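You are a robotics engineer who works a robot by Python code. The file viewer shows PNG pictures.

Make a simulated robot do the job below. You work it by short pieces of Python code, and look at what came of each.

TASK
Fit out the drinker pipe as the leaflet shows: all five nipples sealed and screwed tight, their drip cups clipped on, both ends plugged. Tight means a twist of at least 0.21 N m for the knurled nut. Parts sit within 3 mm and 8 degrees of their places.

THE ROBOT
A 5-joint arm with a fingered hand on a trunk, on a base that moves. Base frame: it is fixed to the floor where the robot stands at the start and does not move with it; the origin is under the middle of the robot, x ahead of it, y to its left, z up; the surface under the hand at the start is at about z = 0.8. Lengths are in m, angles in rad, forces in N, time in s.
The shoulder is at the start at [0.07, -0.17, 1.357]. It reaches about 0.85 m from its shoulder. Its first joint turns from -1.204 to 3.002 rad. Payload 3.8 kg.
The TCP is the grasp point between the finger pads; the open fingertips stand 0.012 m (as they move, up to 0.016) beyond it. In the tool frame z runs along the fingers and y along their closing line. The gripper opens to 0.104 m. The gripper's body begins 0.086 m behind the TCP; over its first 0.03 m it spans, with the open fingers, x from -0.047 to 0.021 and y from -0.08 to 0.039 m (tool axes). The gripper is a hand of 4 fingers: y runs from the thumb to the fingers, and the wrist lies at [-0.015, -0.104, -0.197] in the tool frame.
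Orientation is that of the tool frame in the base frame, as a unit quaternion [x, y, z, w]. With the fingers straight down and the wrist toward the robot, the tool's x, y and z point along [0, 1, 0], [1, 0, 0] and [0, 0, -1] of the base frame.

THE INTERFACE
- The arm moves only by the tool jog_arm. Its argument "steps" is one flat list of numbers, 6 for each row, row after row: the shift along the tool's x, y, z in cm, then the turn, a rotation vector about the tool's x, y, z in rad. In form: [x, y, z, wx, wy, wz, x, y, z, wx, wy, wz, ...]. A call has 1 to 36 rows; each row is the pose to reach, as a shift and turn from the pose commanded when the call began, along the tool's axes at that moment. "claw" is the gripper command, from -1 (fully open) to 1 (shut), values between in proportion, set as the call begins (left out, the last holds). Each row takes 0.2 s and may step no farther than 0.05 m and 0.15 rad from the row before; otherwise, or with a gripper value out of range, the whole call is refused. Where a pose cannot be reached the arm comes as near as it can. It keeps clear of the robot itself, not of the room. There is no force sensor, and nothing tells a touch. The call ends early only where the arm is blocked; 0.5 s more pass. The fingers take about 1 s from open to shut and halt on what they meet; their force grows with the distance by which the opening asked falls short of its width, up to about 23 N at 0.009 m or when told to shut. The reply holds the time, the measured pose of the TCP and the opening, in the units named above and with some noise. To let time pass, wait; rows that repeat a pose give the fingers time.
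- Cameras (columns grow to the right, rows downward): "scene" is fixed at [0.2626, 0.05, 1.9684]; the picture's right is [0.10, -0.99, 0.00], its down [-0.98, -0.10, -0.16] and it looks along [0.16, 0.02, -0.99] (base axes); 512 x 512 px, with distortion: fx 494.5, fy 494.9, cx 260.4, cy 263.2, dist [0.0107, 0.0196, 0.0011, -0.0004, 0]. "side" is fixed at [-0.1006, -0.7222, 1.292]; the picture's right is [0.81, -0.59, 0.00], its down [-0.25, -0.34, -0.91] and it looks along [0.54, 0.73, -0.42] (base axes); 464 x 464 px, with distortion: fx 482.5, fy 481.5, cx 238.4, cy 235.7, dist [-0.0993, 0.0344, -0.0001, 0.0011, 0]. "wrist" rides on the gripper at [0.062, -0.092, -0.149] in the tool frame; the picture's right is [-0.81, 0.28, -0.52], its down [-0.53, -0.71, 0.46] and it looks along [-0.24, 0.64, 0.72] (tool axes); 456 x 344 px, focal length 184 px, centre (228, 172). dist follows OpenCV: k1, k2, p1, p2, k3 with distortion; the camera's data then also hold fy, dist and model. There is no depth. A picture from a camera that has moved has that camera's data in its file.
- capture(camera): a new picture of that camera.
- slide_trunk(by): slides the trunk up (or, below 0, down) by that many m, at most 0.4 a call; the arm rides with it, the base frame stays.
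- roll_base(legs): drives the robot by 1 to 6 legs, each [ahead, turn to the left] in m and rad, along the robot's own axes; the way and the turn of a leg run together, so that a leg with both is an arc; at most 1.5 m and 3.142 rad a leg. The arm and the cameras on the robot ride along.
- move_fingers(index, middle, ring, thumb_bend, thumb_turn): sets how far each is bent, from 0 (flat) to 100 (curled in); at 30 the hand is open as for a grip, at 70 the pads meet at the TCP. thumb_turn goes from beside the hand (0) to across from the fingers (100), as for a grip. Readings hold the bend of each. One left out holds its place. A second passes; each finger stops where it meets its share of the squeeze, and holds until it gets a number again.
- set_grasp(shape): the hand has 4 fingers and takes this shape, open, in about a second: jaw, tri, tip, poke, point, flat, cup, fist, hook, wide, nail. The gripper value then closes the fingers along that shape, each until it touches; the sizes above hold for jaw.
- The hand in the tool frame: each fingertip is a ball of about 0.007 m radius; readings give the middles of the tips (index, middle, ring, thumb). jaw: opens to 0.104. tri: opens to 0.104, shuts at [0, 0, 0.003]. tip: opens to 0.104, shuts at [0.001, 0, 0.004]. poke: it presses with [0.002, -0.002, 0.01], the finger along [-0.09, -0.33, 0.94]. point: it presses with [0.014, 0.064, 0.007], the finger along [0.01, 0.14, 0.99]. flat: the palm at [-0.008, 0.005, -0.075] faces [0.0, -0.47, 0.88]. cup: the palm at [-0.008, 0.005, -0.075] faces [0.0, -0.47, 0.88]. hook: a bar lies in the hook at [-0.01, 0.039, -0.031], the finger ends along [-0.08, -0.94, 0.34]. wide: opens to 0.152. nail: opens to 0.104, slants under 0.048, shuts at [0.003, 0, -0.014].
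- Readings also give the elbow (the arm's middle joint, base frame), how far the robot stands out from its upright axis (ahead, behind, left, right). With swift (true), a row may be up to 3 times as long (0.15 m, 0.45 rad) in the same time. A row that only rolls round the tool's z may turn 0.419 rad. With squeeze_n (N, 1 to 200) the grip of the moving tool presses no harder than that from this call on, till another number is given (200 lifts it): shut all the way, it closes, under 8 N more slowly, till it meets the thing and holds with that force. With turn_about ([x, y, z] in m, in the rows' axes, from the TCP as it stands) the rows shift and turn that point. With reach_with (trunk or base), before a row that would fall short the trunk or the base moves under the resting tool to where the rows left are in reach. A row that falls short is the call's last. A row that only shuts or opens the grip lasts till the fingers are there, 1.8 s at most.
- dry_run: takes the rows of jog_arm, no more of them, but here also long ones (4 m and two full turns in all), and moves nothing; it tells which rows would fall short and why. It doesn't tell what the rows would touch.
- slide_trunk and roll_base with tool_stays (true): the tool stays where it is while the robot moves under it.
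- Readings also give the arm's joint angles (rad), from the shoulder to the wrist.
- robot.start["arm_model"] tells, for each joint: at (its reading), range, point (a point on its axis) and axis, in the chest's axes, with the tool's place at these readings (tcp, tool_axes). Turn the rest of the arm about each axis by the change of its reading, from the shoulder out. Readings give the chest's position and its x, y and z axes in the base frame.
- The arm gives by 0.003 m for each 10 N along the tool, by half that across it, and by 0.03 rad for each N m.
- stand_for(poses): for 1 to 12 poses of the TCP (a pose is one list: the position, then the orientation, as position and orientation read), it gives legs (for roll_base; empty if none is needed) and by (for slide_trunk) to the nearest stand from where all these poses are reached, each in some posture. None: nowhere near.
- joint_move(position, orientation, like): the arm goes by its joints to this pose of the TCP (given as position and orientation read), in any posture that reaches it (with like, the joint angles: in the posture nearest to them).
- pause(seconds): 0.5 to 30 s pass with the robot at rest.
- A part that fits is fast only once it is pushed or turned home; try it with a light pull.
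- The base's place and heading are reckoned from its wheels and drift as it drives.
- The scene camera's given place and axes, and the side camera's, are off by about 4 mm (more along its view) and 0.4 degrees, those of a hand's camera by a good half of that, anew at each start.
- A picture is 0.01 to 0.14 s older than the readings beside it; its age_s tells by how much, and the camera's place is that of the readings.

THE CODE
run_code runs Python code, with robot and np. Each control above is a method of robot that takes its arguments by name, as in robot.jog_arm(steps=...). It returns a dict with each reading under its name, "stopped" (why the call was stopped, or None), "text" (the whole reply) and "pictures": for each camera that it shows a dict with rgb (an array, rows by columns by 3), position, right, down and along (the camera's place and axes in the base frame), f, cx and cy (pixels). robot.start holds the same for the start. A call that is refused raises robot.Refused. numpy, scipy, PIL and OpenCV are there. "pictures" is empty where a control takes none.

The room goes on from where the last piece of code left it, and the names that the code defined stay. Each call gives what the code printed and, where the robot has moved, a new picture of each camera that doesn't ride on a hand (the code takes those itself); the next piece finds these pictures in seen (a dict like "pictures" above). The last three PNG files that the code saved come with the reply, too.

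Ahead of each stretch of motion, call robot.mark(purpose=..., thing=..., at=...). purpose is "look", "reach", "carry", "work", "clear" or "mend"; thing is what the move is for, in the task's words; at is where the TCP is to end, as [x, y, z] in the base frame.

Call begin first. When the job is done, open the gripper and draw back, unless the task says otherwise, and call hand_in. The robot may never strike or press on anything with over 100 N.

Request:
begin()

```text
The code runs in /workdir/runs/start0.
time: 0.0
position: [0.4062, -0.2642, 1.0289]
orientation: [0.707, 0.707, 0.0, 0.001]
grip_width: 0.1037
shape: jaw
bend: [30.0, 30.0, 30.0, 30.0, 97.0]
fingertips: [[0.006, 0.0579, 0.0033], [-0.0111, 0.0587, 0.0042], [-0.0284, 0.0589, -0.0004], [-0.0002, -0.0587, 0.002]]
joint angles: [-0.925, 2.337, 0.0, 2.391, 0.0, -0.82, 2.337]
elbow: [0.2766, -0.4154, 1.476]
trunk travel left (down, up): [-0.81, 0.13]
robot x, y, heading: [0.0012, 0.0013, 0.0]
stands out: [0.482, 0.272, 0.309, 0.494]
chest position: [0.0008, 0.0003, 1.3572]
chest axes: [[1.0, 0.0, 0.0], [0.0, 1.0, 0.0002], [0.0, -0.0002, 1.0]]
at 0 s; pictures: scene, side
```

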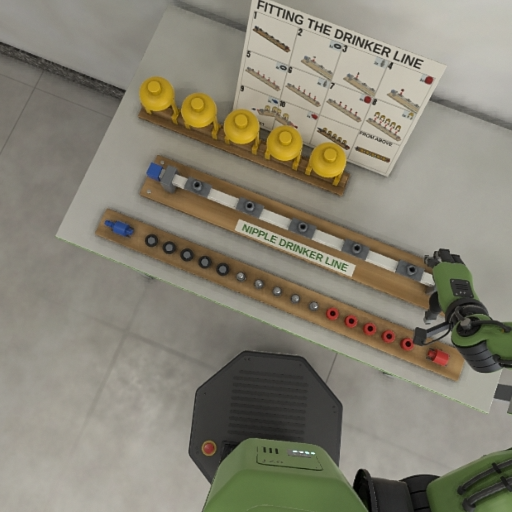

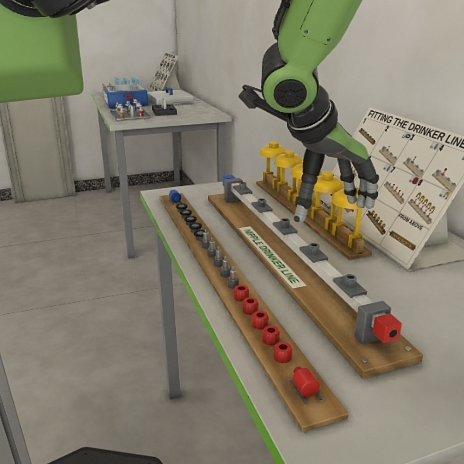

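```python
from PIL import Image
import cv2, json
print(robot.start.keys())
print(robot.start['arm_model'])
print(robot.start['text'])
def save(name,rgb,box=None,s=1):
    im=Image.fromarray(rgb)
    if box: im=im.crop(box)
    im=im.resize((int(im.width*s),int(im.height*s)),Image.LANCZOS)
    im.save(name)
P=robot.start['pictures']
for k,v in P.items(): print(k,{a:b for a,b in v.items() if a!='rgb'})
save('a.png',P['scene']['rgb'],(225,0,455,185),5)
save('b.png',P['side']['rgb'],(340,90,464,280),6)
w=robot.capture(camera='wrist')
print(w['text'])
print({a:b for a,b in w['pictures']['wrist'].items() if a!='rgb'})
save('c.png',w['pictures']['wrist']['rgb'],None,2.5)
```

```text
dict_keys(['stopped', 'text', 'time', 'position', 'orientation', 'grip_width', 'shape', 'bend', 'fingertips', 'joint angles', 'elbow', 'trunk travel left (down, up)', 'robot x, y, heading', 'stands out', 'chest position', 'chest axes', 'pictures', 'arm_model'])
{'at': [-0.92502, 2.33752, 0.0, 2.39197, 0.0, -0.82118, 2.33752], 'range': [[-1.15192, 2.96706], [-0.40143, 2.56563], [0.0, 0.0], [0.03491, 2.51327], [0.0, 0.0], [-2.00713, 2.00713], [-3.00197, 3.00197]], 'point': [[0.0699, -0.1001, 0.0001], [0.0699, -0.1693, 0.0001], [0.1264, -0.2426, 0.0427], [0.2759, -0.4138, 0.1183], [0.3005, -0.3805, 0.0323], [0.3014, -0.279, -0.1315], [0.3345, -0.279, -0.1755]], 'axis': [[0.0, -1.0, 0.0002], [-0.6019, 0.0002, 0.7986], [0.0, 0.0, 0.0], [0.5751, 0.6938, 0.4334], [0.0, 0.0, 0.0], [0.5751, 0.6938, 0.4334], [0.6019, -0.0002, -0.7986]], 'slides': [False, False, False, False, False, False, False], 'tcp': [0.4059, -0.264, -0.3288], 'tool_axes': [[0.0, 1.0, -0.0002], [1.0, 0.0, 0.0001], [0.0001, -0.0002, -1.0]]}
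time: 0.0
position: [0.4062, -0.2642, 1.0289]
orientation: [0.707, 0.707, 0.0, 0.001]
grip_width: 0.1037
shape: jaw
bend: [30.0, 30.0, 30.0, 30.0, 97.0]
fingertips: [[0.006, 0.0579, 0.0033], [-0.0111, 0.0587, 0.0042], [-0.0284, 0.0589, -0.0004], [-0.0002, -0.0587, 0.002]]
joint angles: [-0.925, 2.337, 0.0, 2.391, 0.0, -0.82, 2.337]
elbow: [0.2766, -0.4154, 1.476]
trunk travel left (down, up): [-0.81, 0.13]
robot x, y, heading: [0.0012, 0.0013, 0.0]
stands out: [0.482, 0.272, 0.309, 0.494]
chest position: [0.0008, 0.0003, 1.3572]
chest axes: [[1.0, 0.0, 0.0], [0.0, 1.0, 0.0002], [0.0, -0.0002, 1.0]]
scene {'position': array([0.2626, 0.05  , 1.9684]), 'right': array([ 0.1027, -0.9947,  0.    ]), 'down': array([-0.9813, -0.1013, -0.1638]), 'along': array([ 0.1629,  0.0168, -0.9865]), 'f': 494.5, 'cx': 260.4, 'cy': 263.2, 'fy': 494.9, 'dist': array([ 0.0107,  0.0196,  0.0011, -0.0004,  0.    ]), 'model': 'radial', 'age_s': 0.047}
wrist {'position': array([ 0.3146, -0.2039,  1.1789]), 'right': array([ 0.2759, -0.8103,  0.517 ]), 'down': array([-0.7126, -0.5334, -0.4558]), 'along': array([ 0.6451, -0.2427, -0.7246]), 'f': 184.4, 'cx': 228.0, 'cy': 172.0, 'age_s': 0.045}
side {'position': array([-0.1006, -0.7222,  1.292 ]), 'right': array([ 0.8067, -0.5909,  0.    ]), 'down': array([-0.2504, -0.3419, -0.9058]), 'along': array([ 0.5352,  0.7307, -0.4238]), 'f': 482.5, 'cx': 238.4, 'cy': 235.7, 'fy': 481.5, 'dist': array([-0.0993,  0.0344, -0.0001,  0.0011,  0.    ]), 'model': 'radial', 'age_s': 0.016}
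taken
{'position': array([ 0.3146, -0.2039,  1.1789]), 'right': array([ 0.2759, -0.8103,  0.517 ]), 'down': array([-0.7126, -0.5334, -0.4558]), 'along': array([ 0.6451, -0.2427, -0.7246]), 'f': 184.4, 'cx': 228.0, 'cy': 172.0, 'age_s': 0.045}
at 0 s; pictures: a.png, b.png, c.png
```

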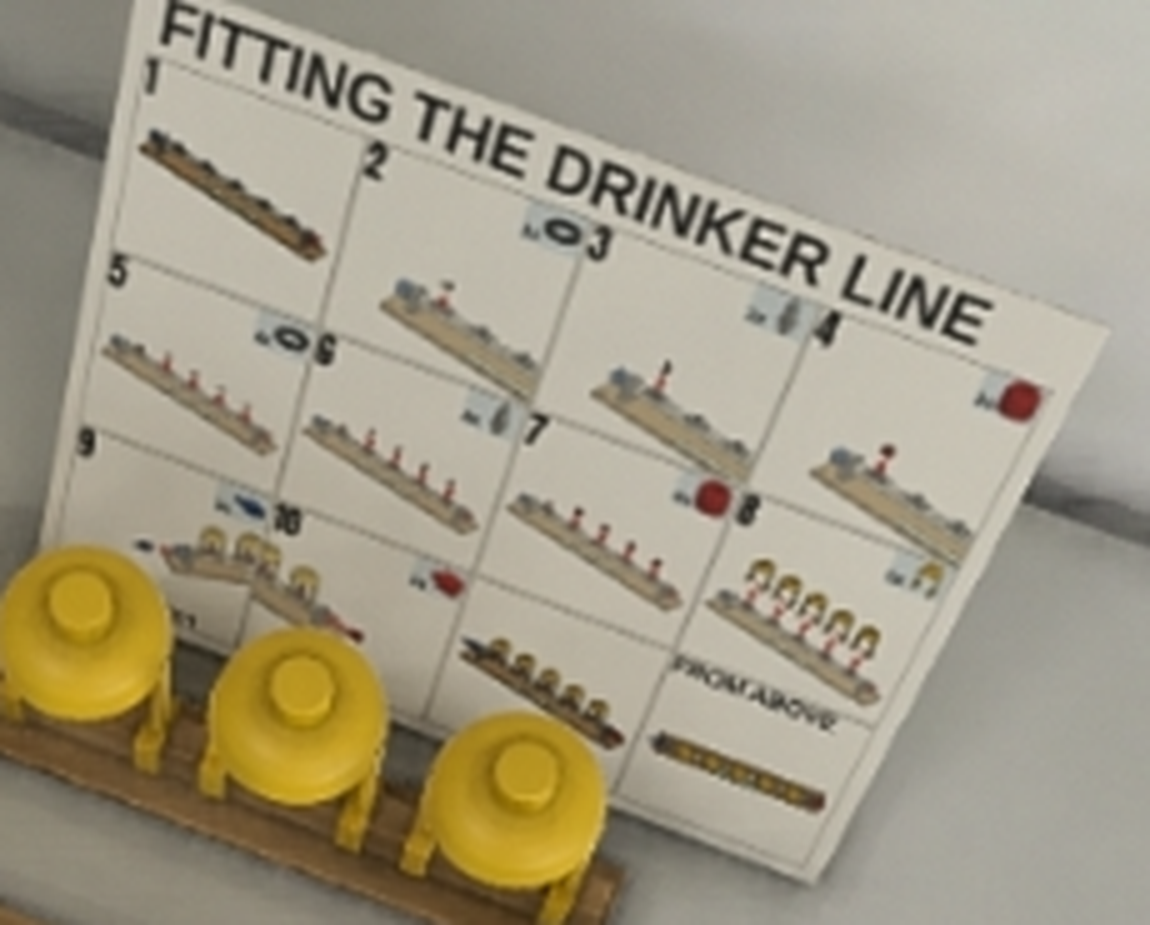

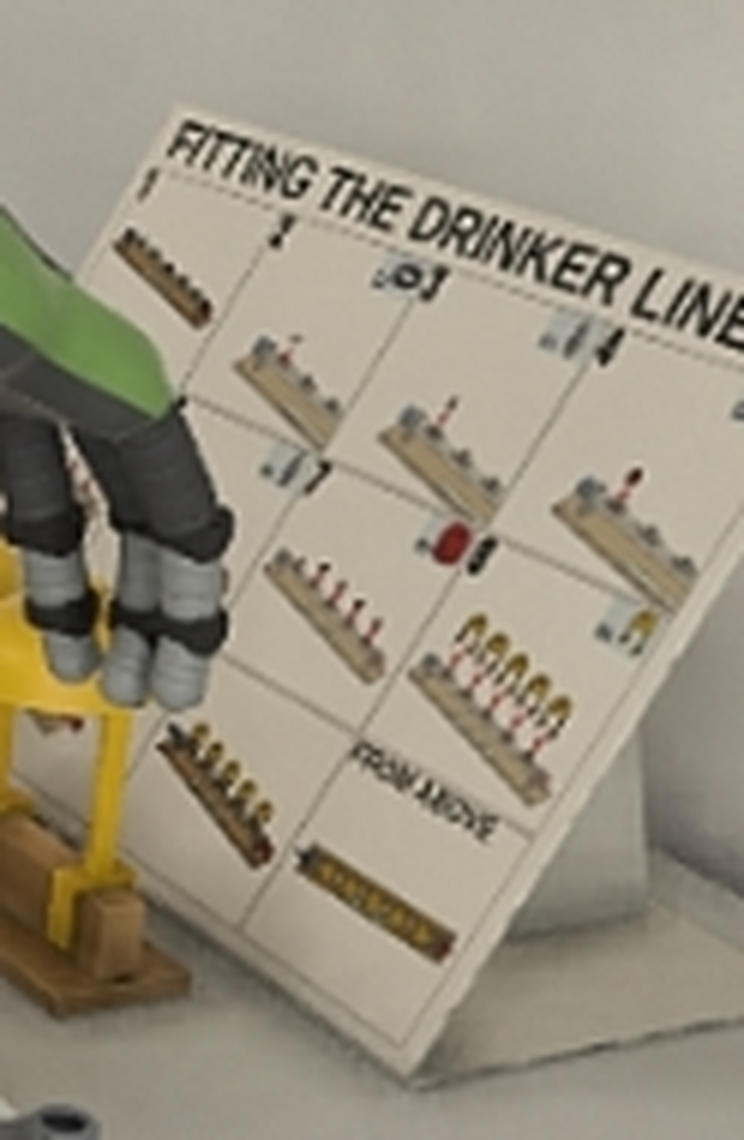

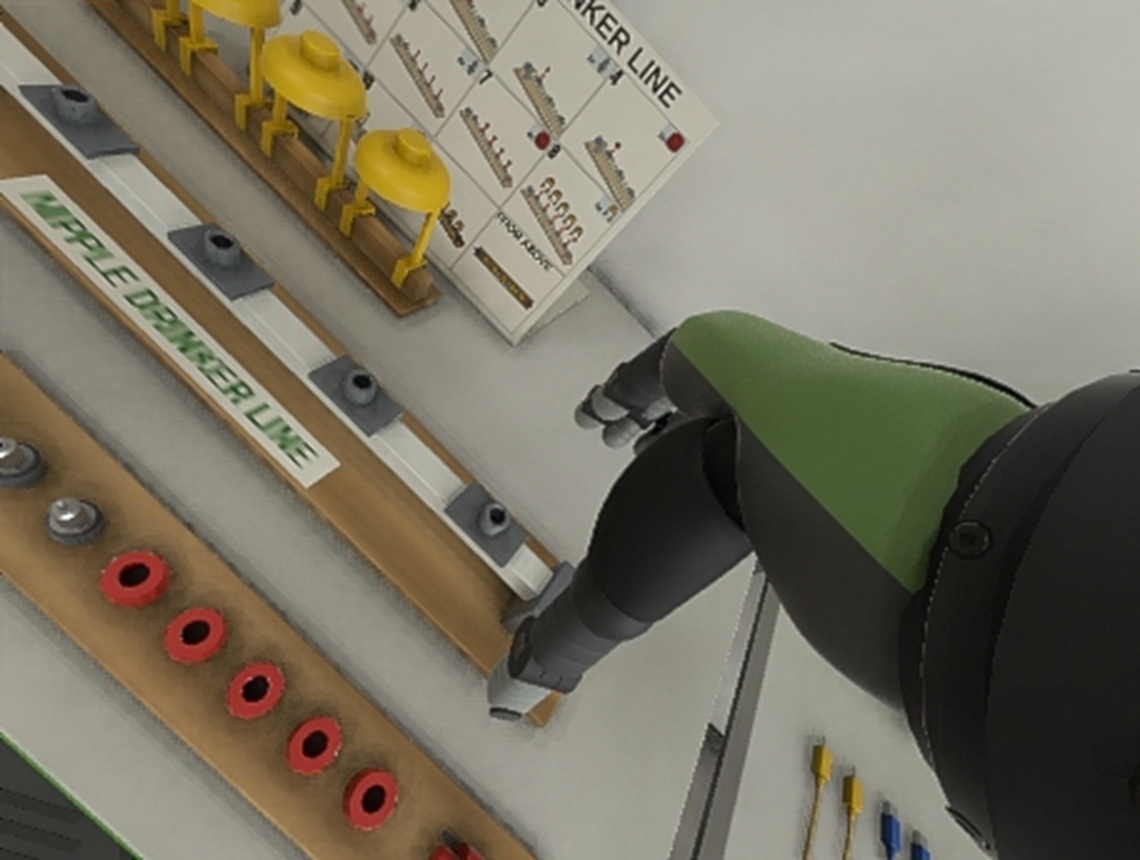

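```python
def cap(cam,n=1):
    ims=[];p=None
    for i in range(n):
        p=robot.capture(camera=cam)['pictures'][cam]; ims.append(p['rgb'].astype(float))
    p=dict(p); p['rgb']=np.clip(np.mean(ims,0)+.5,0,255).astype(np.uint8)
    return p
S0=cap('scene',8); D0=cap('side',8); W0=cap('wrist',8)
save('a.png',S0['rgb'],(85,140,300,310),6)
save('b.png',S0['rgb'],(270,220,485,390),6)
save('c.png',D0['rgb'],(150,160,440,440),4.5)
```

```text
at 0 s; pictures: a.png, b.png, c.png
```

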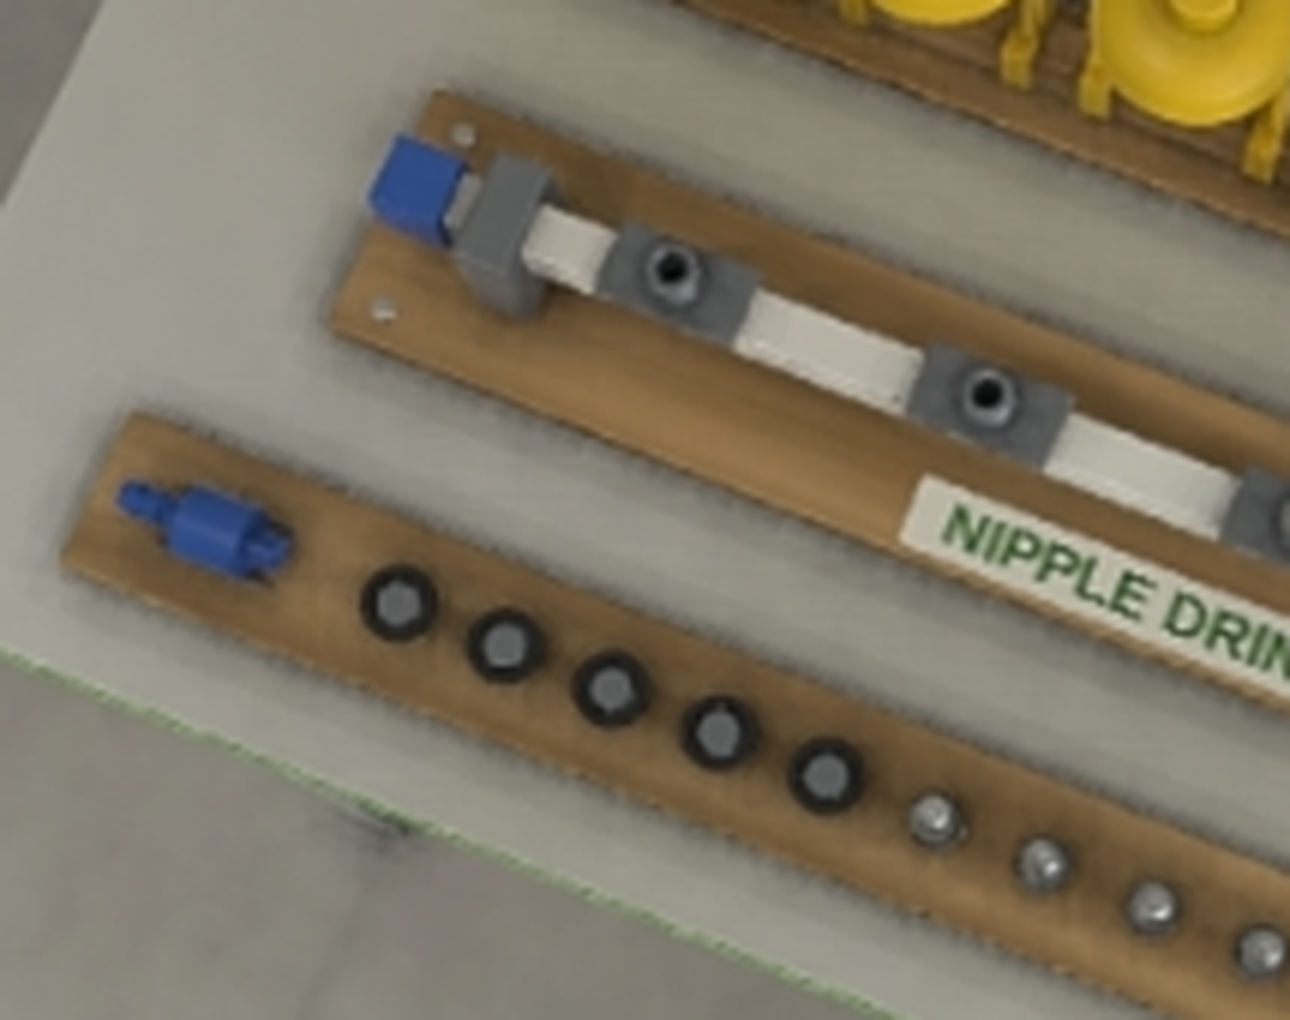

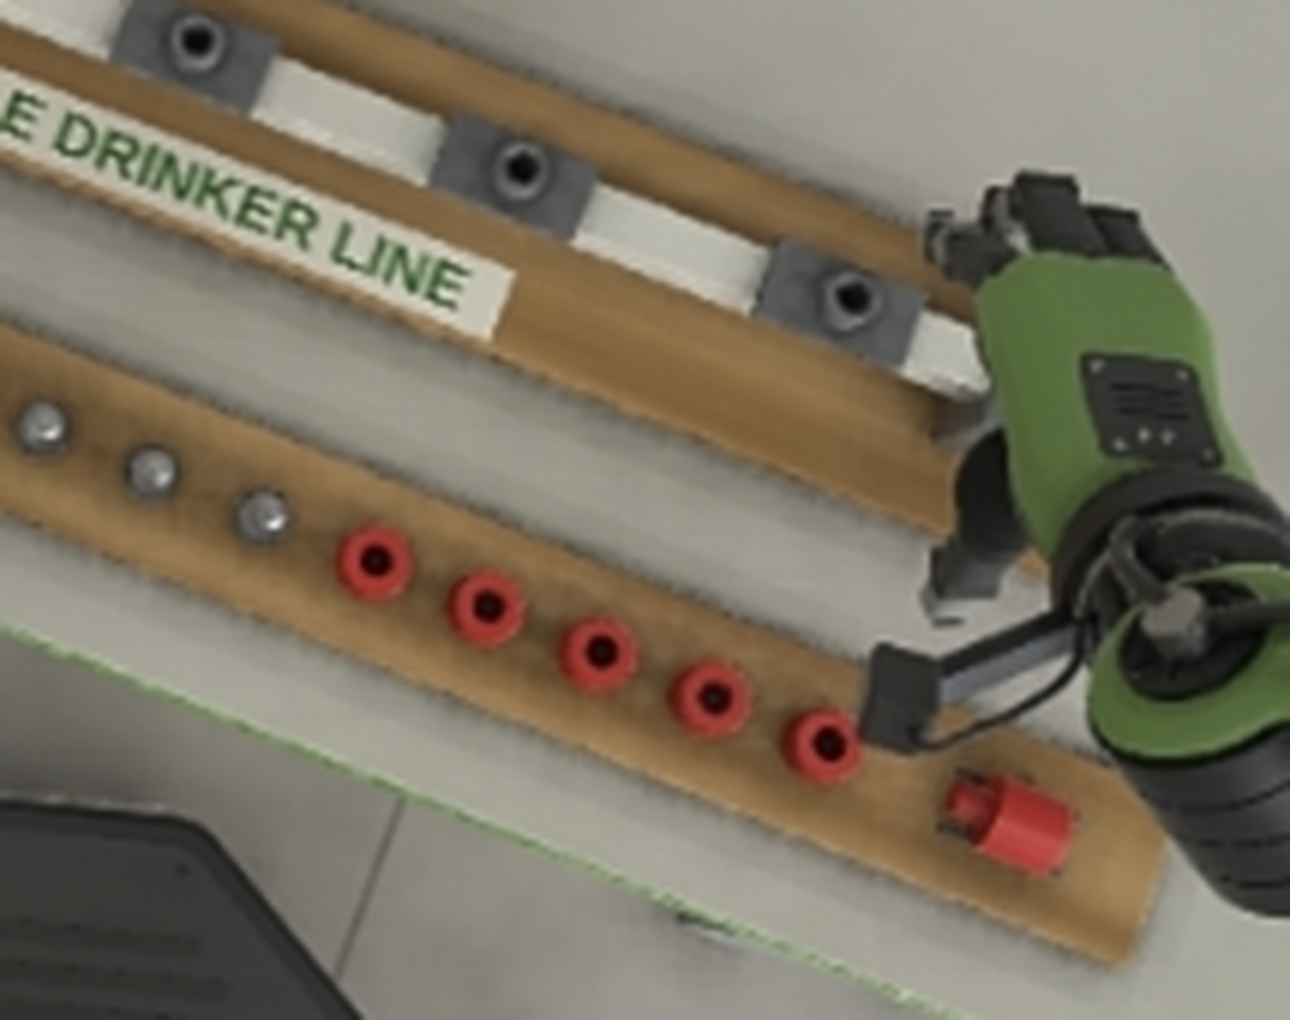

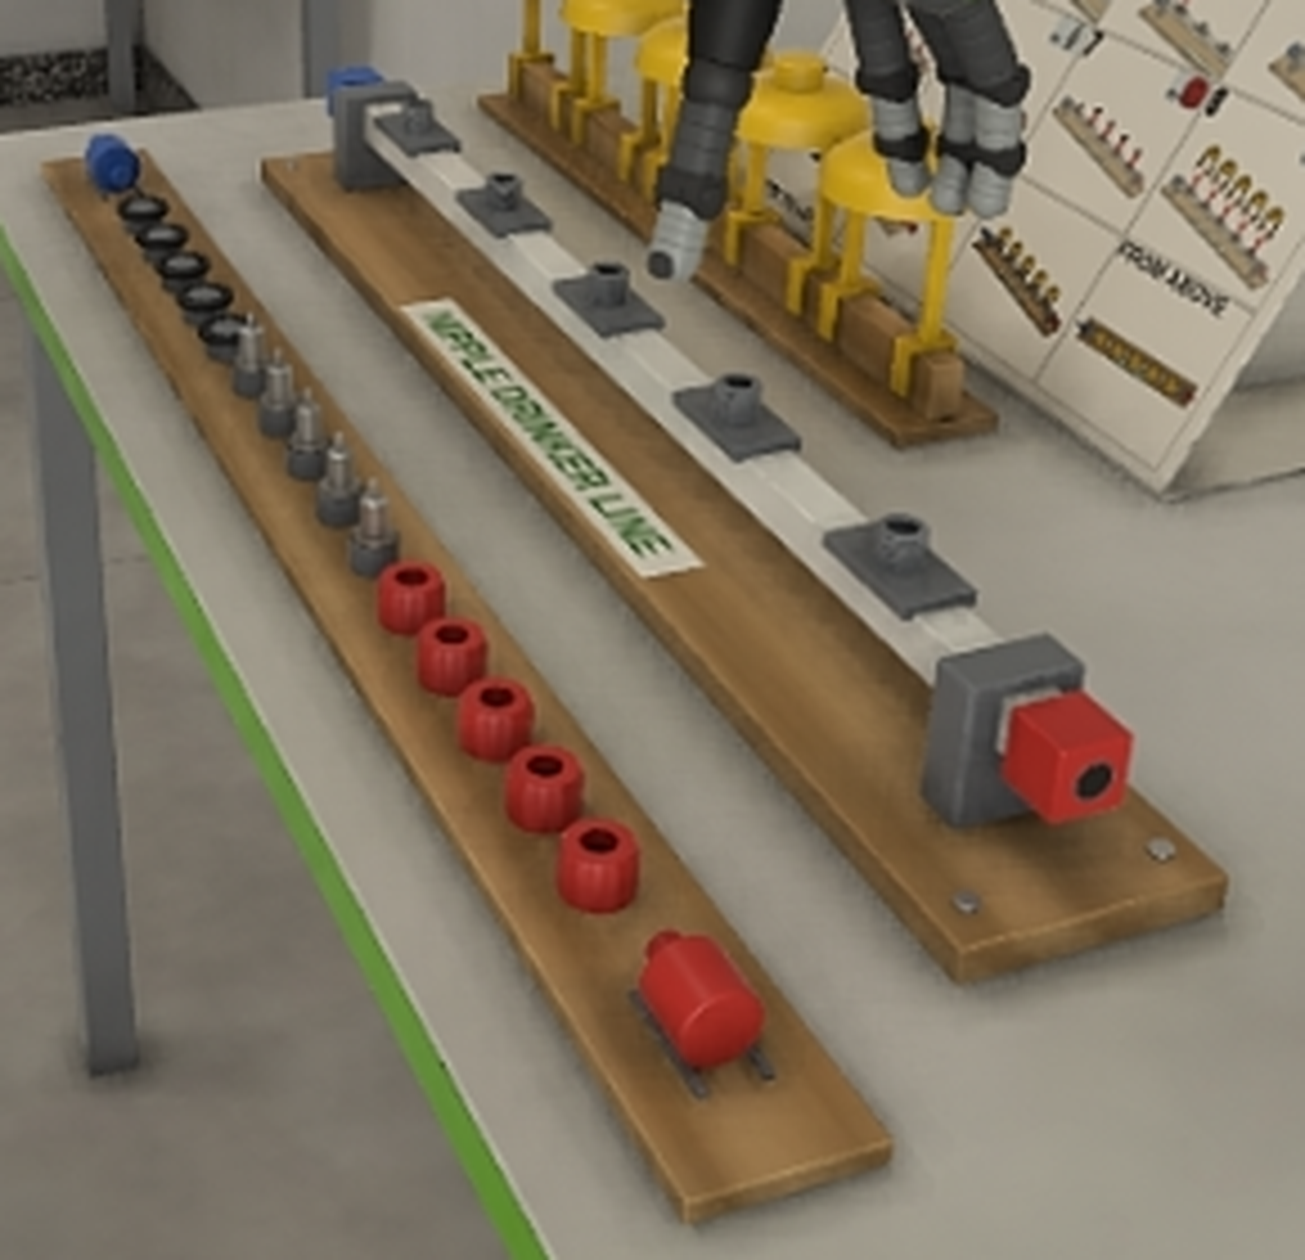

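```python
import time
from scipy.spatial.transform import Rotation as Rot
from scipy.optimize import least_squares
np.set_printoptions(precision=4,suppress=True,linewidth=150)
def KD(c):
    K=np.array([[c['f'],0,c['cx']],[0,c.get('fy',c['f']),c['cy']],[0,0,1.]])
    return K,np.array(c.get('dist',np.zeros(5)),float)
def Rc(c):
    M=np.array([c['right'],c['down'],c['along']],float)
    u,s,vt=np.linalg.svd(M); return u@vt
def ray(c,uv):
    K,d=KD(c)
    x=cv2.undistortPoints(np.array(uv,float).reshape(1,1,2),K,d).ravel()
    v=Rc(c).T@np.array([x[0],x[1],1]); return np.array(c['position'],float),v/np.linalg.norm(v)
def proj(c,X):
    K,d=KD(c); X=np.atleast_2d(X).astype(float)
    Y=(X-c['position'])@Rc(c).T
    p,_=cv2.projectPoints(Y,np.zeros(3),np.zeros(3),K,d); return p.reshape(-1,2).squeeze()
def tri(obs):
    A=np.zeros((3,3));b=np.zeros(3)
    for c,uv in obs:
        o,v=ray(c,uv); M=np.eye(3)-np.outer(v,v); A+=M;b+=M@o
    X=np.linalg.solve(A,b)
    return X,[np.round(proj(c,X)-uv,1) for c,uv in obs]
def onz(c,uv,z):
    o,v=ray(c,uv); return o+v*(z-o[2])/v[2]
fa=lambda x,y:(85+x/6-.5,140+y/6-.5)
fb=lambda x,y:(270+x/6-.5,220+y/6-.5)
fd=lambda x,y:(150+x/4.5-.5,160+y/4.5-.5)
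fw=lambda x,y:(x/2.5-.5,y/2.5-.5)
F={'s1':(fa(673,268),fd(418,104),None),'s2':(fa(988,394),fd(505,178),None),'s3':(fb(197,39),fd(609,268),fw(76,97)),
's4':(fb(522,167),fd(738,381),None),'s5':(fb(853,296),fd(903,522),None),
'n1':(fb(376,561),fd(411,575),fw(134,574)),'n2':(fb(488,606),fd(452,633),fw(196,632)),'n3':(fb(602,651),fd(497,695),fw(256,688)),'n4':(fb(714,697),fd(546,765),fw(315,744)),'n5':(fb(829,743),fd(599,840),fw(373,798)),
'r1':(fa(399,603),fd(143,205),None),'r2':(fa(505,646),fd(162,234),None),'r3':(fa(611,689),fd(183,264),None),'r4':(fa(719,733),fd(205,295),None),'r5':(fa(827,776),fd(228,329),None),
'p1':(fa(935,815),fd(250,316),None),'p5':(fb(265,517),fd(374,482),None),
'boardL':(fa(328,318),fd(262,163),None),'rackL':(fa(62,553),fd(43,165),None),'rackR':(fb(1124,965),fd(688,1205),None),
'redplug':(fb(1025,825),fd(700,995),None),'blueplug':(fa(212,531),fd(112,163),None)}
for k,(a,b,c) in F.items():
    X,e=tri([(S0,a),(D0,b)]); print(k,X,e,proj(W0,X)*2.5)
```

```text
s1 [0.6085 0.2306 0.888 ] [array([ 0.4, -0.5]), array([-0.5,  0.1])] [-88.7973 -52.4317]
s2 [0.572  0.1062 0.8885] [array([ 0.5, -0.6]), array([-0.8,  0.2])] [64.2932 98.6924]
s3 [ 0.536  -0.0175  0.8888] [array([ 0.5, -0.6]), array([-0.8,  0.2])] [210.5761 242.7748]
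s4 [ 0.4998 -0.1417  0.8886] [array([ 0.5, -0.5]), array([-0.8,  0.2])] [351.1281 381.8281]
s5 [ 0.464  -0.2661  0.8893] [array([ 0.6, -0.5]), array([-1. ,  0.2])] [486.6152 514.184 ]
n1 [ 0.3537 -0.1072  0.8288] [array([ 0.4, -0.5]), array([-0.7,  0.1])] [121.4075 574.5822]
n2 [ 0.3411 -0.1512  0.8282] [array([ 0.4, -0.5]), array([-0.8,  0.1])] [183.4632 631.2386]
n3 [ 0.3285 -0.1955  0.8284] [array([ 0.4, -0.5]), array([-0.8,  0.1])] [244.6227 686.7715]
n4 [ 0.3159 -0.2393  0.8274] [array([ 0.4, -0.5]), array([-0.9,  0.2])] [303.4477 741.0023]
n5 [ 0.303  -0.2834  0.8277] [array([ 0.4, -0.4]), array([-0.8,  0.1])] [361.605  794.8435]
r1 [0.4816 0.3319 0.8231] [array([ 0.3, -0.4]), array([-0.5,  0. ])] [-549.9133  -45.1436]
r2 [0.469  0.2884 0.822 ] [array([ 0.3, -0.4]), array([-0.5,  0.1])] [-474.4794   24.6241]
r3 [0.4565 0.2448 0.8213] [array([ 0.3, -0.5]), array([-0.6,  0.1])] [-401.2008   91.6725]
r4 [0.4434 0.2003 0.8216] [array([ 0.4, -0.5]), array([-0.6,  0.1])] [-331.152   156.6855]
r5 [0.4307 0.1564 0.8213] [array([ 0.3, -0.4]), array([-0.5,  0.1])] [-261.6713  220.7501]
p1 [0.416  0.1111 0.8491] [array([ 0.4, -0.5]), array([-0.6,  0.1])] [-234.4802  247.9379]
p5 [ 0.3656 -0.0623  0.8483] [array([ 0.8, -1. ]), array([-1.5,  0.2])] [ 44.0882 505.1688]
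boardL [0.5973 0.3805 0.8097] [array([ 0.1, -0.1]), array([-0.2,  0. ])] [-307.5477  -86.1985]
rackL [0.4903 0.4745 0.8041] [array([-0.1,  0.1]), array([ 0.1, -0. ])] [-884.2663 -231.7265]
rackR [ 0.2323 -0.4058  0.8053] [array([ 0.4, -0.4]), array([-1. ,  0.2])] [ 479.6089 1012.0638]
redplug [ 0.2799 -0.3588  0.8255] [array([ 0.2, -0.3]), array([-0.6,  0.1])] [456.5267 886.0986]
blueplug [0.5037 0.4097 0.8216] [array([ 0.4, -0.6]), array([-0.6,  0.1])] [-681.6429 -164.547 ]
at 0 s; pictures: none, as the robot has not moved
```

```python
AM=robot.start['arm_model']
q0=np.array(AM['at']); PT=np.array(AM['point']); AX=np.array(AM['axis']); RG=np.array(AM['range'])
JI=[0,1,3,5,6]
T0=np.array(AM['tcp']); R0=np.array(AM['tool_axes']).T
u,s,vt=np.linalg.svd(R0); R0=u@vt
def rod(a,t):
    a=a/np.linalg.norm(a); K=np.array([[0,-a[2],a[1]],[a[2],0,-a[0]],[-a[1],a[0],0]])
    return np.eye(3)+np.sin(t)*K+(1-np.cos(t))*K@K
def fk(q5,pts=False):
    R=np.eye(3);t=np.zeros(3);out=[]
    for k,j in enumerate(JI):
        out.append(R@PT[j]+t)
        Rj=rod(AX[j],q5[k]-q0[j]); t=R@(PT[j]-Rj@PT[j])+t; R=R@Rj
    if pts: return R@T0+t,R@R0,np.array(out)
    return R@T0+t,R@R0
def Rz(a): return rod(np.array([0,0,1.]),a)
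RD=np.array([[0,1,0],[1,0,0],[0,0,-1.]]).T
def ik(p,R,base=(0,0,0),seed=None):
    B=Rz(base[2]); pl=B.T@(np.array(p)-[base[0],base[1],0]); Rl=B.T@R
    def res(x):
        t,Rr=fk(x[:5]); return np.r_[t+[0,0,x[5]]-pl,0.3*Rot.from_matrix(Rr@Rl.T).as_rotvec()]
    x0=np.r_[q0[JI],1.357] if seed is None else np.array(seed)
    lo=np.r_[RG[JI,0],0.55];hi=np.r_[RG[JI,1],1.487]
    r=least_squares(res,np.clip(x0,lo+1e-6,hi-1e-6),bounds=(lo,hi))
    return r.x,np.linalg.norm(r.fun)
for name,p in [('r1',[0.48,0.33,0.82]),('s1',[0.608,0.23,0.89]),('s3',[0.536,-0.0175,0.89]),('n1',[0.354,-0.107,0.82]),('s5',[0.464,-0.266,0.89]),('n5',[0.303,-0.283,0.82])]:
    print(name)
    for yaw in range(-60,121,15):
        x,e=ik(p,Rz(np.radians(yaw))@RD)
        print('  ',yaw,x,round(e,4))
```

```text
r1
   -60 [-0.5775  2.4541  2.5133 -0.4705  3.002   1.0364] 0.5723
   -45 [-0.4184  2.5656  2.5133 -0.3569  3.002   0.9899] 0.5406
   -30 [-0.2598  2.5656  2.5133 -0.2204  3.002   0.9446] 0.5147
   -15 [-0.0879  2.5656  2.5133 -0.0794  3.002   0.8973] 0.4957
   0 [0.0579 2.5656 2.5133 0.0381 2.968  0.861 ] 0.4843
   15 [0.1176 2.5656 2.5133 0.0972 2.8042 0.8516] 0.4785
   30 [0.1217 2.4543 2.5133 0.148  2.5538 0.8547] 0.4767
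   45 [0.0826 2.3104 2.5133 0.1952 2.264  0.8678] 0.4759
   60 [0.0271 2.1988 2.5133 0.2476 1.9811 0.885 ] 0.4765
   75 [-0.0313  2.1284  2.5133  0.307   1.7142  0.9026] 0.4793
   90 [-0.0878  2.1001  2.5133  0.3703  1.4608  0.9192] 0.4846
   105 [-0.1449  2.1117  2.5133  0.4322  1.2093  0.9354] 0.4925
   120 [-0.2062  2.1625  2.5133  0.4859  0.9471  0.9523] 0.5021
s1
   -60 [-0.5179  2.5427  2.5133 -0.6494  3.002   1.0727] 0.5172
   -45 [-0.4258  2.5656  2.512  -0.5503  3.002   1.047 ] 0.4834
   -30 [-0.3215  2.5656  2.5033 -0.4282  3.002   1.0177] 0.4579
   -15 [-0.2051  2.5656  2.4937 -0.2985  3.002   0.9848] 0.4415
   0 [-0.1247  2.5656  2.49   -0.2165  2.8533  0.9662] 0.4327
   15 [-0.0658  2.5656  2.4846 -0.1375  2.6857  0.9551] 0.429
   30 [-0.0266  2.5524  2.4824 -0.0614  2.4993  0.9511] 0.4306
   45 [-0.0312  2.3512  2.5133 -0.0131  2.1625  0.9629] 0.434
   60 [-0.0565  2.2365  2.5133  0.0613  1.8801  0.9749] 0.4385
   75 [-0.088   2.1729  2.5133  0.1352  1.6241  0.9874] 0.4452
   90 [-0.123   2.1535  2.5132  0.208   1.3822  1.0001] 0.4542
   105 [-0.1654  2.1789  2.4973  0.2946  1.1407  1.0132] 0.4652
   120 [-0.2226  2.2554  2.4579  0.3958  0.8829  1.028 ] 0.477
s3
   -60 [-0.7981  2.3978  2.5133 -0.9475  3.002   1.1537] 0.3141
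   -45 [-0.7342  2.5656  2.4457 -0.7865  3.002   1.1349] 0.2704
   -30 [-0.6196  2.5656  2.4375 -0.6398  3.002   1.1033] 0.2357
   -15 [-0.4817  2.5656  2.4281 -0.4864  2.8759  1.0644] 0.2136
   0 [-0.3541  2.5656  2.4068 -0.3212  2.7075  1.0286] 0.1966
   15 [-0.2492  2.5656  2.376  -0.1513  2.5438  0.999 ] 0.1864
   30 [-0.1791  2.5656  2.3426  0.0054  2.3716  0.98  ] 0.1847
   45 [-0.148   2.5656  2.31    0.145   2.179   0.9731] 0.1912
   60 [-0.1705  2.4509  2.3136  0.2289  1.8853  0.9896] 0.2016
   75 [-0.2097  2.3927  2.2941  0.336   1.6159  1.0056] 0.2131
   90 [-0.2614  2.3931  2.2568  0.458   1.361   1.0204] 0.2255
   105 [-0.3316  2.4537  2.1968  0.5922  1.1051  1.0347] 0.2375
   120 [-0.4283  2.5656  2.0998  0.7447  0.8369  1.0483] 0.2459
n1
   -60 [-1.145   2.2217  2.5133 -1.0977  3.002   1.1894] 0.2106
   -45 [-1.133   2.4502  2.5133 -1.0815  3.002   1.1793] 0.1731
   -30 [-1.0863  2.5656  2.5133 -1.0207  3.002   1.1671] 0.1381
   -15 [-0.9465  2.5656  2.5133 -0.8583  2.8116  1.1385] 0.1201
   0 [-0.7698  2.5656  2.5133 -0.6463  2.6059  1.0979] 0.1037
   15 [-0.5398  2.5656  2.5133 -0.3786  2.4336  1.0393] 0.0857
   30 [-0.1932  2.5656  2.5133 -0.0254  2.3389  0.9471] 0.062
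   45 [-0.0293  2.5656  2.5133  0.1758  2.2059  0.9102] 0.0391
   60 [-0.1049  2.5071  2.5133  0.2215  1.9348  0.9341] 0.0375
   75 [-0.2174  2.4401  2.4845  0.2942  1.6355  0.9626] 0.0452
   90 [-0.284   2.4317  2.4238  0.4439  1.382   0.9748] 0.0567
   105 [-0.3533  2.4678  2.3662  0.5819  1.134   0.9863] 0.0693
   120 [-0.4272  2.5468  2.3077  0.7055  0.8858  0.9971] 0.0808
s5
   -60 [-1.1065  2.2195  2.3154 -1.0963  3.002   1.2566] 0.1497
   -45 [-1.1519  2.4121  2.2292 -0.9905  3.002   1.2684] 0.1028
   -30 [-1.1519  2.5656  2.1845 -0.9053  3.002   1.2667] 0.0559
   -15 [-1.0794  2.5656  2.1949 -0.8193  2.7876  1.2504] 0.0222
   0 [-0.9249  2.5215  2.2182 -0.6472  2.5217  1.2115] 0.0
   15 [-0.7787  2.3699  2.1937 -0.3975  2.172   1.1807] 0.0
   30 [-0.7089  2.2963  2.1215 -0.1366  1.9085  1.1647] 0.0
   45 [-0.6604  2.2859  2.0317  0.1381  1.7076  1.1448] 0.0
   60 [-0.601   2.3237  1.9329  0.4337  1.5555  1.1092] 0.0
   75 [-0.4254  2.4228  1.7906  0.858   1.503   1.0061] 0.0015
   90 [-0.4879  2.4477  1.7392  0.9957  1.263   1.0183] 0.0161
   105 [-0.5653  2.5105  1.674   1.1334  1.0242  1.0279] 0.0247
   120 [-0.6799  2.5656  1.6076  1.2287  0.7641  1.0531] 0.0269
n5
   -60 [-1.1519  1.8137  2.5133 -1.3342  2.7194  1.2036] 0.0892
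   -45 [-1.1519  1.9587  2.5133 -1.2827  2.6388  1.1985] 0.0582
   -30 [-1.1519  2.093   2.5133 -1.2257  2.5499  1.1955] 0.0314
   -15 [-0.9134  1.4453  2.5133 -1.0598  1.66    1.2   ] 0.0212
   0 [-0.9251  1.5249  2.507  -0.936   1.525   1.1976] 0.0
   15 [-0.9511  1.5111  2.3769 -0.6493  1.2996  1.2238] 0.0
   30 [-0.9851  1.5947  2.2734 -0.3967  1.164   1.2357] 0.0
   45 [-1.0161  1.7083  2.1863 -0.1712  1.0492  1.2391] 0.0
   60 [-1.0451  1.8341  2.1107  0.0305  0.936   1.2376] 0.0
   75 [-1.0755  1.9659  2.044   0.2084  0.8167  1.2337] 0.0
   90 [-1.1123  2.1017  1.9835  0.36    0.6869  1.2305] 0.0
   105 [-1.1519  2.2424  1.9296  0.4841  0.5522  1.2281] 0.0031
   120 [-1.1519  2.3949  1.9015  0.595   0.4469  1.2139] 0.0211
at 0 s; pictures: none, as the robot has not moved
```

```python
# analytic IK: for a pose (robot axes) give all (q, chest height)
def fk_many(Q):
    N=len(Q);R=np.tile(np.eye(3),(N,1,1));t=np.zeros((N,3))
    for k,j in enumerate(JI):
        Rj=Rot.from_rotvec(np.outer(Q[:,k]-q0[j],AX[j]/np.linalg.norm(AX[j]))).as_matrix()
        t=np.einsum('nij,nj->ni',R,PT[j]-Rj@PT[j])+t; R=R@Rj
    return R@T0+t,R@R0
import matplotlib
matplotlib.use('Agg')
import matplotlib.pyplot as plt
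a7=R0.T@AX[6]; print('J7 axis in tool',a7)
def sols(Rl,n1=240):
    # for each q1 find q2 so that elbow axis is perpendicular to J7 axis
    a=Rl@a7; out=[]
    for q1 in np.linspace(RG[0,0],RG[0,1],n1):
        R1=rod(AX[0],q1-q0[0]); al=R1.T@a
        k=AX[1]/np.linalg.norm(AX[1]); n=AX[3]-k*(AX[3]@k); m=np.cross(k,n)
        th=np.arctan2(-(n@al),m@al)
        for t in (th,th+np.pi,th-np.pi):
            q2=q0[1]+t
            if not RG[1,0]<=q2<=RG[1,1]: continue
            R2=R1@rod(AX[1],t); b=R2.T@a
            nn=AX[3]/np.linalg.norm(AX[3])
            s=np.arctan2(nn@np.cross(AX[6],b),AX[6]@b)
            R3=R2@rod(nn,s); M=R3.T@Rl@R0.T
            t7=Rot.from_matrix(M).as_rotvec()@AX[6]
            q7=(q0[6]+t7+np.pi)%(2*np.pi)-np.pi
            if abs(q7)>3.0: continue
            for q4 in np.linspace(0.1,2.51,25):
                q6=(q0[5]+s-(q4-q0[3])+np.pi)%(2*np.pi)-np.pi
                if abs(q6)<2.0: out.append([q1,q2,q4,q6,q7])
    return np.array(out)
fig,ax=plt.subplots(3,4,figsize=(16,12))
for a_,yaw in zip(ax.ravel(),[-90,-60,-45,-30,-15,0,15,30,45,60,90,120]):
    Q=sols(Rz(np.radians(yaw))@RD,1000)
    a_.set_title(str(yaw))
    if len(Q)==0: continue
    p,_=fk_many(Q); m=(p[:,2]<0.0)&(p[:,2]>-0.66)
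    sc=a_.scatter(p[m,1],p[m,0],c=p[m,2],s=4,vmin=-0.66,vmax=0,cmap='turbo'); a_.set_xlim(0.4,-0.9);a_.set_ylim(-0.2,0.9);a_.grid()
plt.colorbar(sc);plt.tight_layout();plt.savefig('a.png',dpi=90)
```

```text
Traceback (most recent call last):
  File "code5", line 9, in <module>
    import matplotlib
ModuleNotFoundError: No module named 'matplotlib'
at 0 s; pictures: none, as the robot has not moved
```

```python
a7=R0.T@AX[6]; print('J7 axis in tool',a7)
def sols(Rl,n1=240):
    a=Rl@a7; out=[]
    for q1 in np.linspace(RG[0,0],RG[0,1],n1):
        R1=rod(AX[0],q1-q0[0]); al=R1.T@a
        k=AX[1]/np.linalg.norm(AX[1]); n=AX[3]-k*(AX[3]@k); m=np.cross(k,n)
        th=np.arctan2(-(n@al),m@al)
        for t in (th,th+np.pi,th-np.pi):
            q2=q0[1]+t
            if not RG[1,0]<=q2<=RG[1,1]: continue
            R2=R1@rod(AX[1],t); b=R2.T@a
            nn=AX[3]/np.linalg.norm(AX[3])
            s=np.arctan2(nn@np.cross(AX[6],b),AX[6]@b)
            R3=R2@rod(nn,s); M=R3.T@Rl@R0.T
            t7=Rot.from_matrix(M).as_rotvec()@AX[6]
            q7=(q0[6]+t7+np.pi)%(2*np.pi)-np.pi
            if abs(q7)>3.0: continue
            for q4 in np.linspace(0.1,2.51,50):
                q6=(q0[5]+s-(q4-q0[3])+np.pi)%(2*np.pi)-np.pi
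                if abs(q6)<2.0: out.append([q1,q2,q4,q6,q7])
    return np.array(out)
tiles=[]
for yaw in [-60,-45,-30,-15,0,15,30,45,60,75,90,120]:
    Q=sols(Rz(np.radians(yaw))@RD,1500)
    im=np.full((385,420,3),255,np.uint8)
    if len(Q):
        p,_=fk_many(Q); m=(p[:,2]<0.0)&(p[:,2]>-0.66); p=p[m]
        col=cv2.applyColorMap(((p[:,2]+0.66)/0.66*255).astype(np.uint8).reshape(-1,1),cv2.COLORMAP_TURBO)[:,0,::-1]
        for pp,c in zip(p,col): cv2.circle(im,(int((0.3-pp[1])*350),int((0.9-pp[0])*350)),2,tuple(int(v) for v in c),-1)
    for g in np.arange(0,1.2,0.1):
        cv2.line(im,(int(g*350),0),(int(g*350),385),(0,0,0) if abs(g-0.3)<.01 else (150,150,150),1); cv2.line(im,(0,int(g*350)),(420,int(g*350)),(0,0,0) if abs(g-0.9)<.01 else (150,150,150),1)
    cv2.putText(im,str(yaw),(5,25),0,0.9,(0,0,0),2); tiles.append(im)
bar=cv2.applyColorMap(np.tile(np.linspace(0,255,1680).astype(np.uint8),(20,1)),cv2.COLORMAP_TURBO)[:,:,::-1]
Image.fromarray(np.vstack([np.hstack(tiles[i:i+4]) for i in (0,4,8)]+[bar])).save('a.png')
```

```text
J7 axis in tool [-0.      0.6018  0.7987]
at 0 s; pictures: a.png
```

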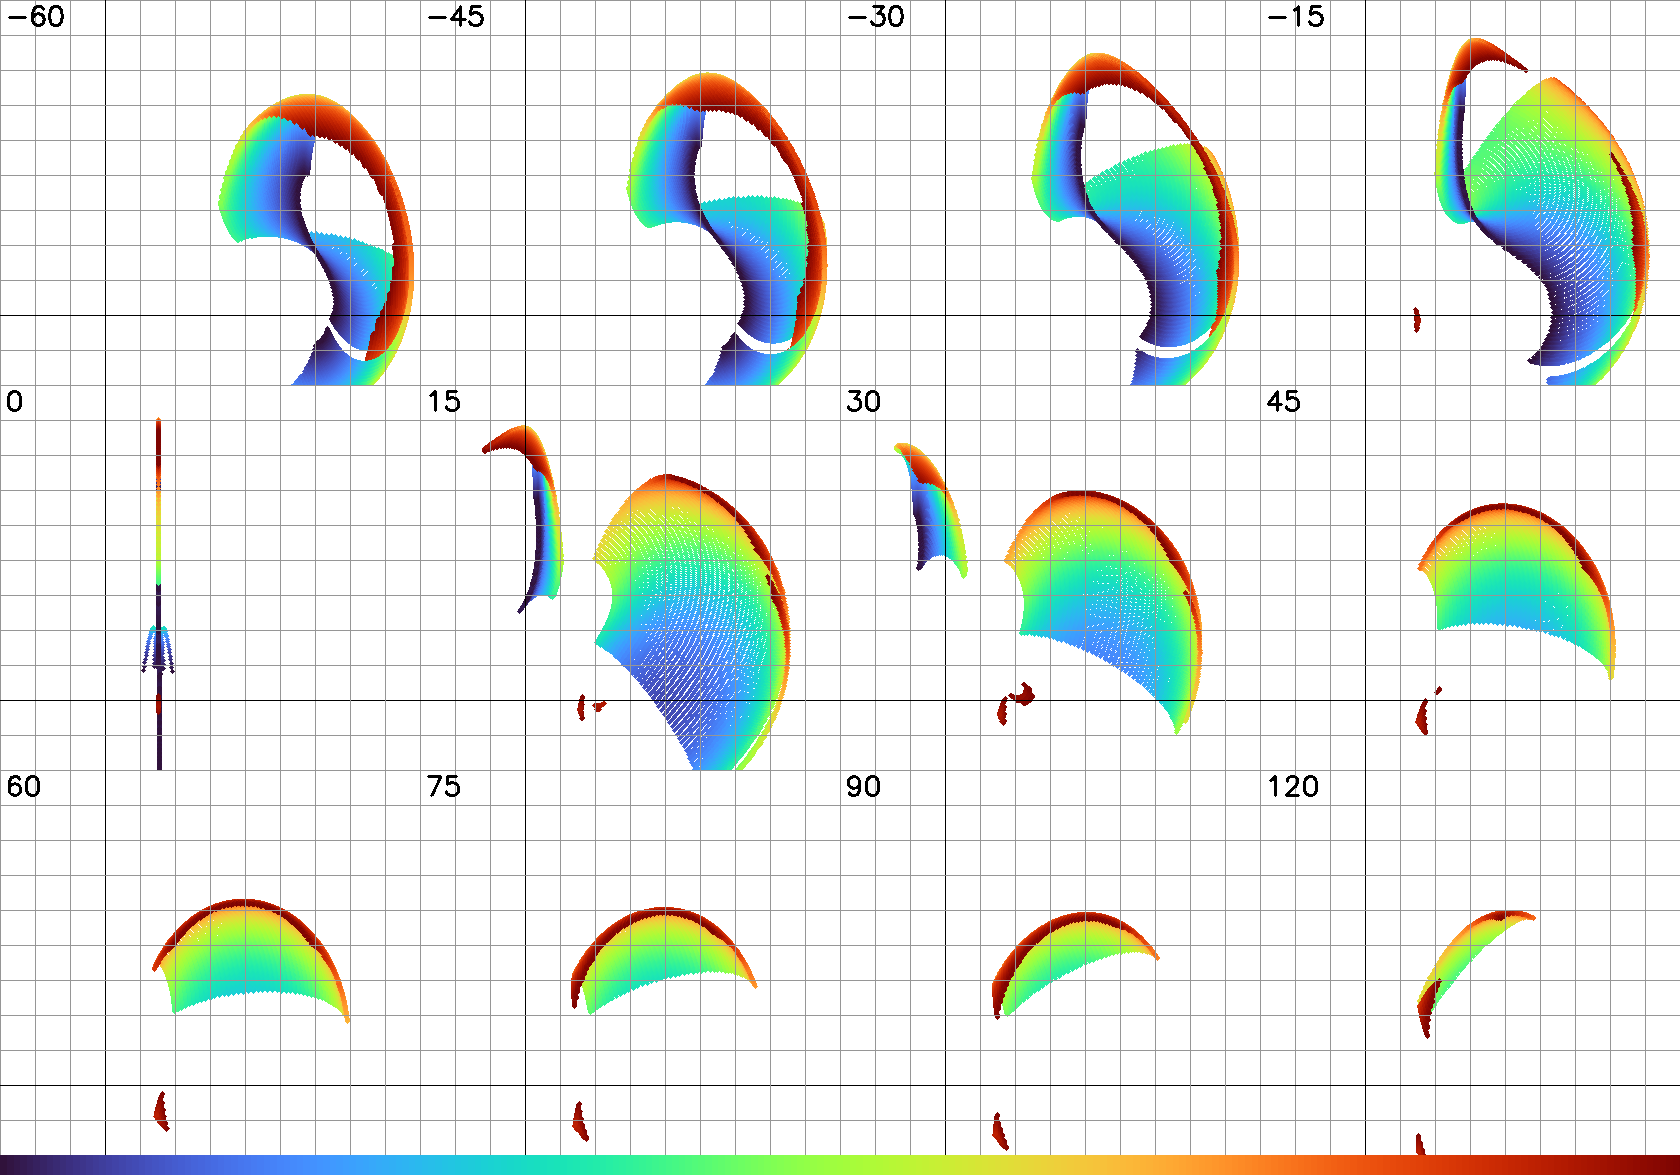

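```python
def dr(rows):
    try:
        r=robot.dry_run(steps=[float(v) for v in np.ravel(rows)]); print(r['text']); return r
    except robot.Refused as e: print('refused',e)
r=dr([[0,0,z,0,0,0] for z in range(1,15)])
print(r.keys())
r=dr([[0,0,-z,0,0,0] for z in range(1,13)])
r=dr([[0,0,0,0,0,-np.radians(z)] for z in range(5,95,5)])
r=dr([[0,0,0,0,0,np.radians(z)] for z in range(5,45,5)])
r=dr([[-z,0,0,0,0,0] for z in range(2,40,2)])
print(robot.stand_for(poses=[[0.48,0.33,0.82,0.707,0.707,0,0],[0.608,0.23,0.89,0.707,0.707,0,0]]))
```

```text
would fall short: row 1, 2, 3, 4, 5, 6, 7, 8, 9, 10, 11, 12, 13, 14 (row 1: the arm can't take that pose from this posture; short by 0.008 m and 0.0 rad; no clear posture reaches the last pose from here; it does with the tool turned by [-0.192, -0.192, 0.0] rad about the base axes; with reach_with the robot looks for a place from which the rows are in reach)
fingertips at the last pose, as now bent (base frame): [[0.464, -0.258, 0.885], [0.465, -0.275, 0.884], [0.465, -0.292, 0.888], [0.347, -0.264, 0.886]]
dict_keys(['stopped', 'text', 'would fall short', 'fingertips at the last pose, as now bent (base frame)', 'pictures'])
would fall short: row 1, 2, 3, 4, 5, 6, 7, 8, 9, 10, 11, 12 (row 1: the arm can't take that pose from this posture; short by 0.009 m and 0.0 rad; no clear posture reaches the last pose from here; with reach_with the robot looks for a place from which the rows are in reach)
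fingertips at the last pose, as now bent (base frame): [[0.464, -0.258, 1.145], [0.465, -0.275, 1.144], [0.465, -0.292, 1.148], [0.347, -0.264, 1.146]]
would fall short: row 2, 3, 11, 12, 13, 14, 15, 16, 17, 18 (row 2: the arm can't take that pose from this posture; short by 0.002 m and 0.087 rad; the last pose is in reach with the trunk moved by -0.05 m; with reach_with the robot looks for a place from which the rows are in reach)
fingertips at the last pose, as now bent (base frame): [[0.4, -0.206, 1.025], [0.417, -0.205, 1.024], [0.434, -0.205, 1.028], [0.406, -0.323, 1.026]]
would fall short: row 2, 3, 4, 5, 6, 7, 8 (row 2: the arm can't take that pose from this posture; short by 0.003 m and 0.105 rad; no clear posture reaches the last pose from here; with reach_with the robot looks for a place from which the rows are in reach)
fingertips at the last pose, as now bent (base frame): [[0.454, -0.297, 1.025], [0.444, -0.311, 1.024], [0.433, -0.324, 1.028], [0.361, -0.226, 1.026]]
would fall short: row 1, 2, 3, 4, 5, 6, 7, 8, 9, 10, 11, 12, 13, 14, 15, 16, 17, 18, 19 (row 1: the arm can't take that pose from this posture; short by 0.016 m and 0.0 rad; no clear posture reaches the last pose from here; with reach_with the robot looks for a place from which the rows are in reach)
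fingertips at the last pose, as now bent (base frame): [[0.464, -0.638, 1.025], [0.465, -0.655, 1.024], [0.465, -0.672, 1.028], [0.347, -0.644, 1.026]]
{'stopped': None, 'text': 'legs: None\nby: None', 'legs': None, 'by': None, 'pictures': {}}
at 0 s; pictures: scene, side
```

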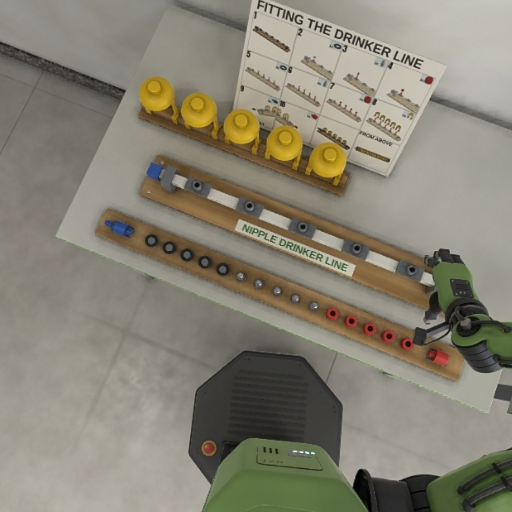

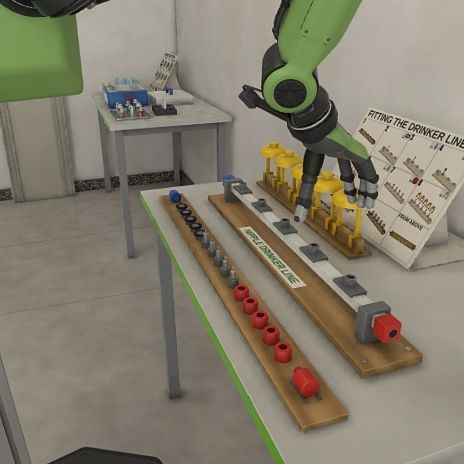

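```python
import re
def drq(rows):
    r=robot.dry_run(steps=[float(v) for v in np.ravel(rows)]); return r['would fall short']
p0=np.array([0.4059,-0.264,1.3572-0.3288])
for yaw in range(-10,95,5):
    x,e=ik(p0,Rz(np.radians(yaw))@RD); print(yaw,x,round(e,4))
t=time.time()
for z in [0.1,0.15,0.2,0.25,0.3,0.5,-0.1,-0.2,-0.3]:
    print(z,drq([0,0,z,0,0,0]))
print(time.time()-t)
for z in [-3,-2,-1,-0.5,0,0.5,1,2,3]:
    print(z,drq([[0,0,0,0,0,-np.radians(35)],[0,0,z,0,0,-np.radians(35)]]))
```

```text
-10 [-1.0805  2.5234  2.3677 -0.9779  2.6711  1.3847] 0.0
-5 [-0.9867  2.4219  2.3908 -0.8995  2.4933  1.3664] 0.0
0 [-0.925   2.3373  2.3918 -0.8208  2.3375  1.3572] 0.0
5 [-0.8829  2.2668  2.3805 -0.7411  2.1983  1.3531] 0.0
10 [-0.8543  2.2094  2.3613 -0.6598  2.0737  1.3519] 0.0
15 [-0.8349  2.1645  2.3369 -0.5769  1.9622  1.3524] 0.0
20 [-0.8221  2.1316  2.3091 -0.4926  1.8627  1.3537] 0.0
25 [-0.8138  2.1095  2.2792 -0.4074  1.7736  1.355 ] 0.0
30 [-0.8083  2.0969  2.2482 -0.3219  1.6935  1.3559] 0.0
35 [-0.8046  2.0927  2.2168 -0.2363  1.6211  1.3563] 0.0
40 [-0.802   2.0955  2.1854 -0.151   1.5548  1.3558] 0.0
45 [-0.7998  2.1041  2.1543 -0.0664  1.4937  1.3544] 0.0
50 [-0.7978  2.1177  2.1238  0.0174  1.4365  1.3521] 0.0
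55 [-0.7957  2.1354  2.0939  0.1002  1.3824  1.3489] 0.0
60 [-0.7933  2.1564  2.0648  0.1819  1.3306  1.3449] 0.0
65 [-0.7907  2.1803  2.0365  0.2623  1.2806  1.3399] 0.0
70 [-0.7878  2.2065  2.009   0.3415  1.2316  1.3343] 0.0
75 [-0.7847  2.2348  1.9822  0.4191  1.1833  1.3279] 0.0
80 [-0.7816  2.2647  1.9562  0.4952  1.135   1.321 ] 0.0
85 [-0.7788  2.296   1.931   0.5694  1.0863  1.3138] 0.0
90 [-0.7768  2.3285  1.9063  0.6413  1.0367  1.3063] 0.0
Traceback (most recent call last):
  File "code8", line 10, in <module>
    print(z,drq([0,0,z,0,0,0]))
            ~~~^^^^^^^^^^^^^^^
  File "code8", line 4, in drq
    r=robot.dry_run(steps=[float(v) for v in np.ravel(rows)]); return r['would fall short']
                                                                      ~^^^^^^^^^^^^^^^^^^^^
KeyError: 'would fall short'
at 0 s; pictures: scene, side
```

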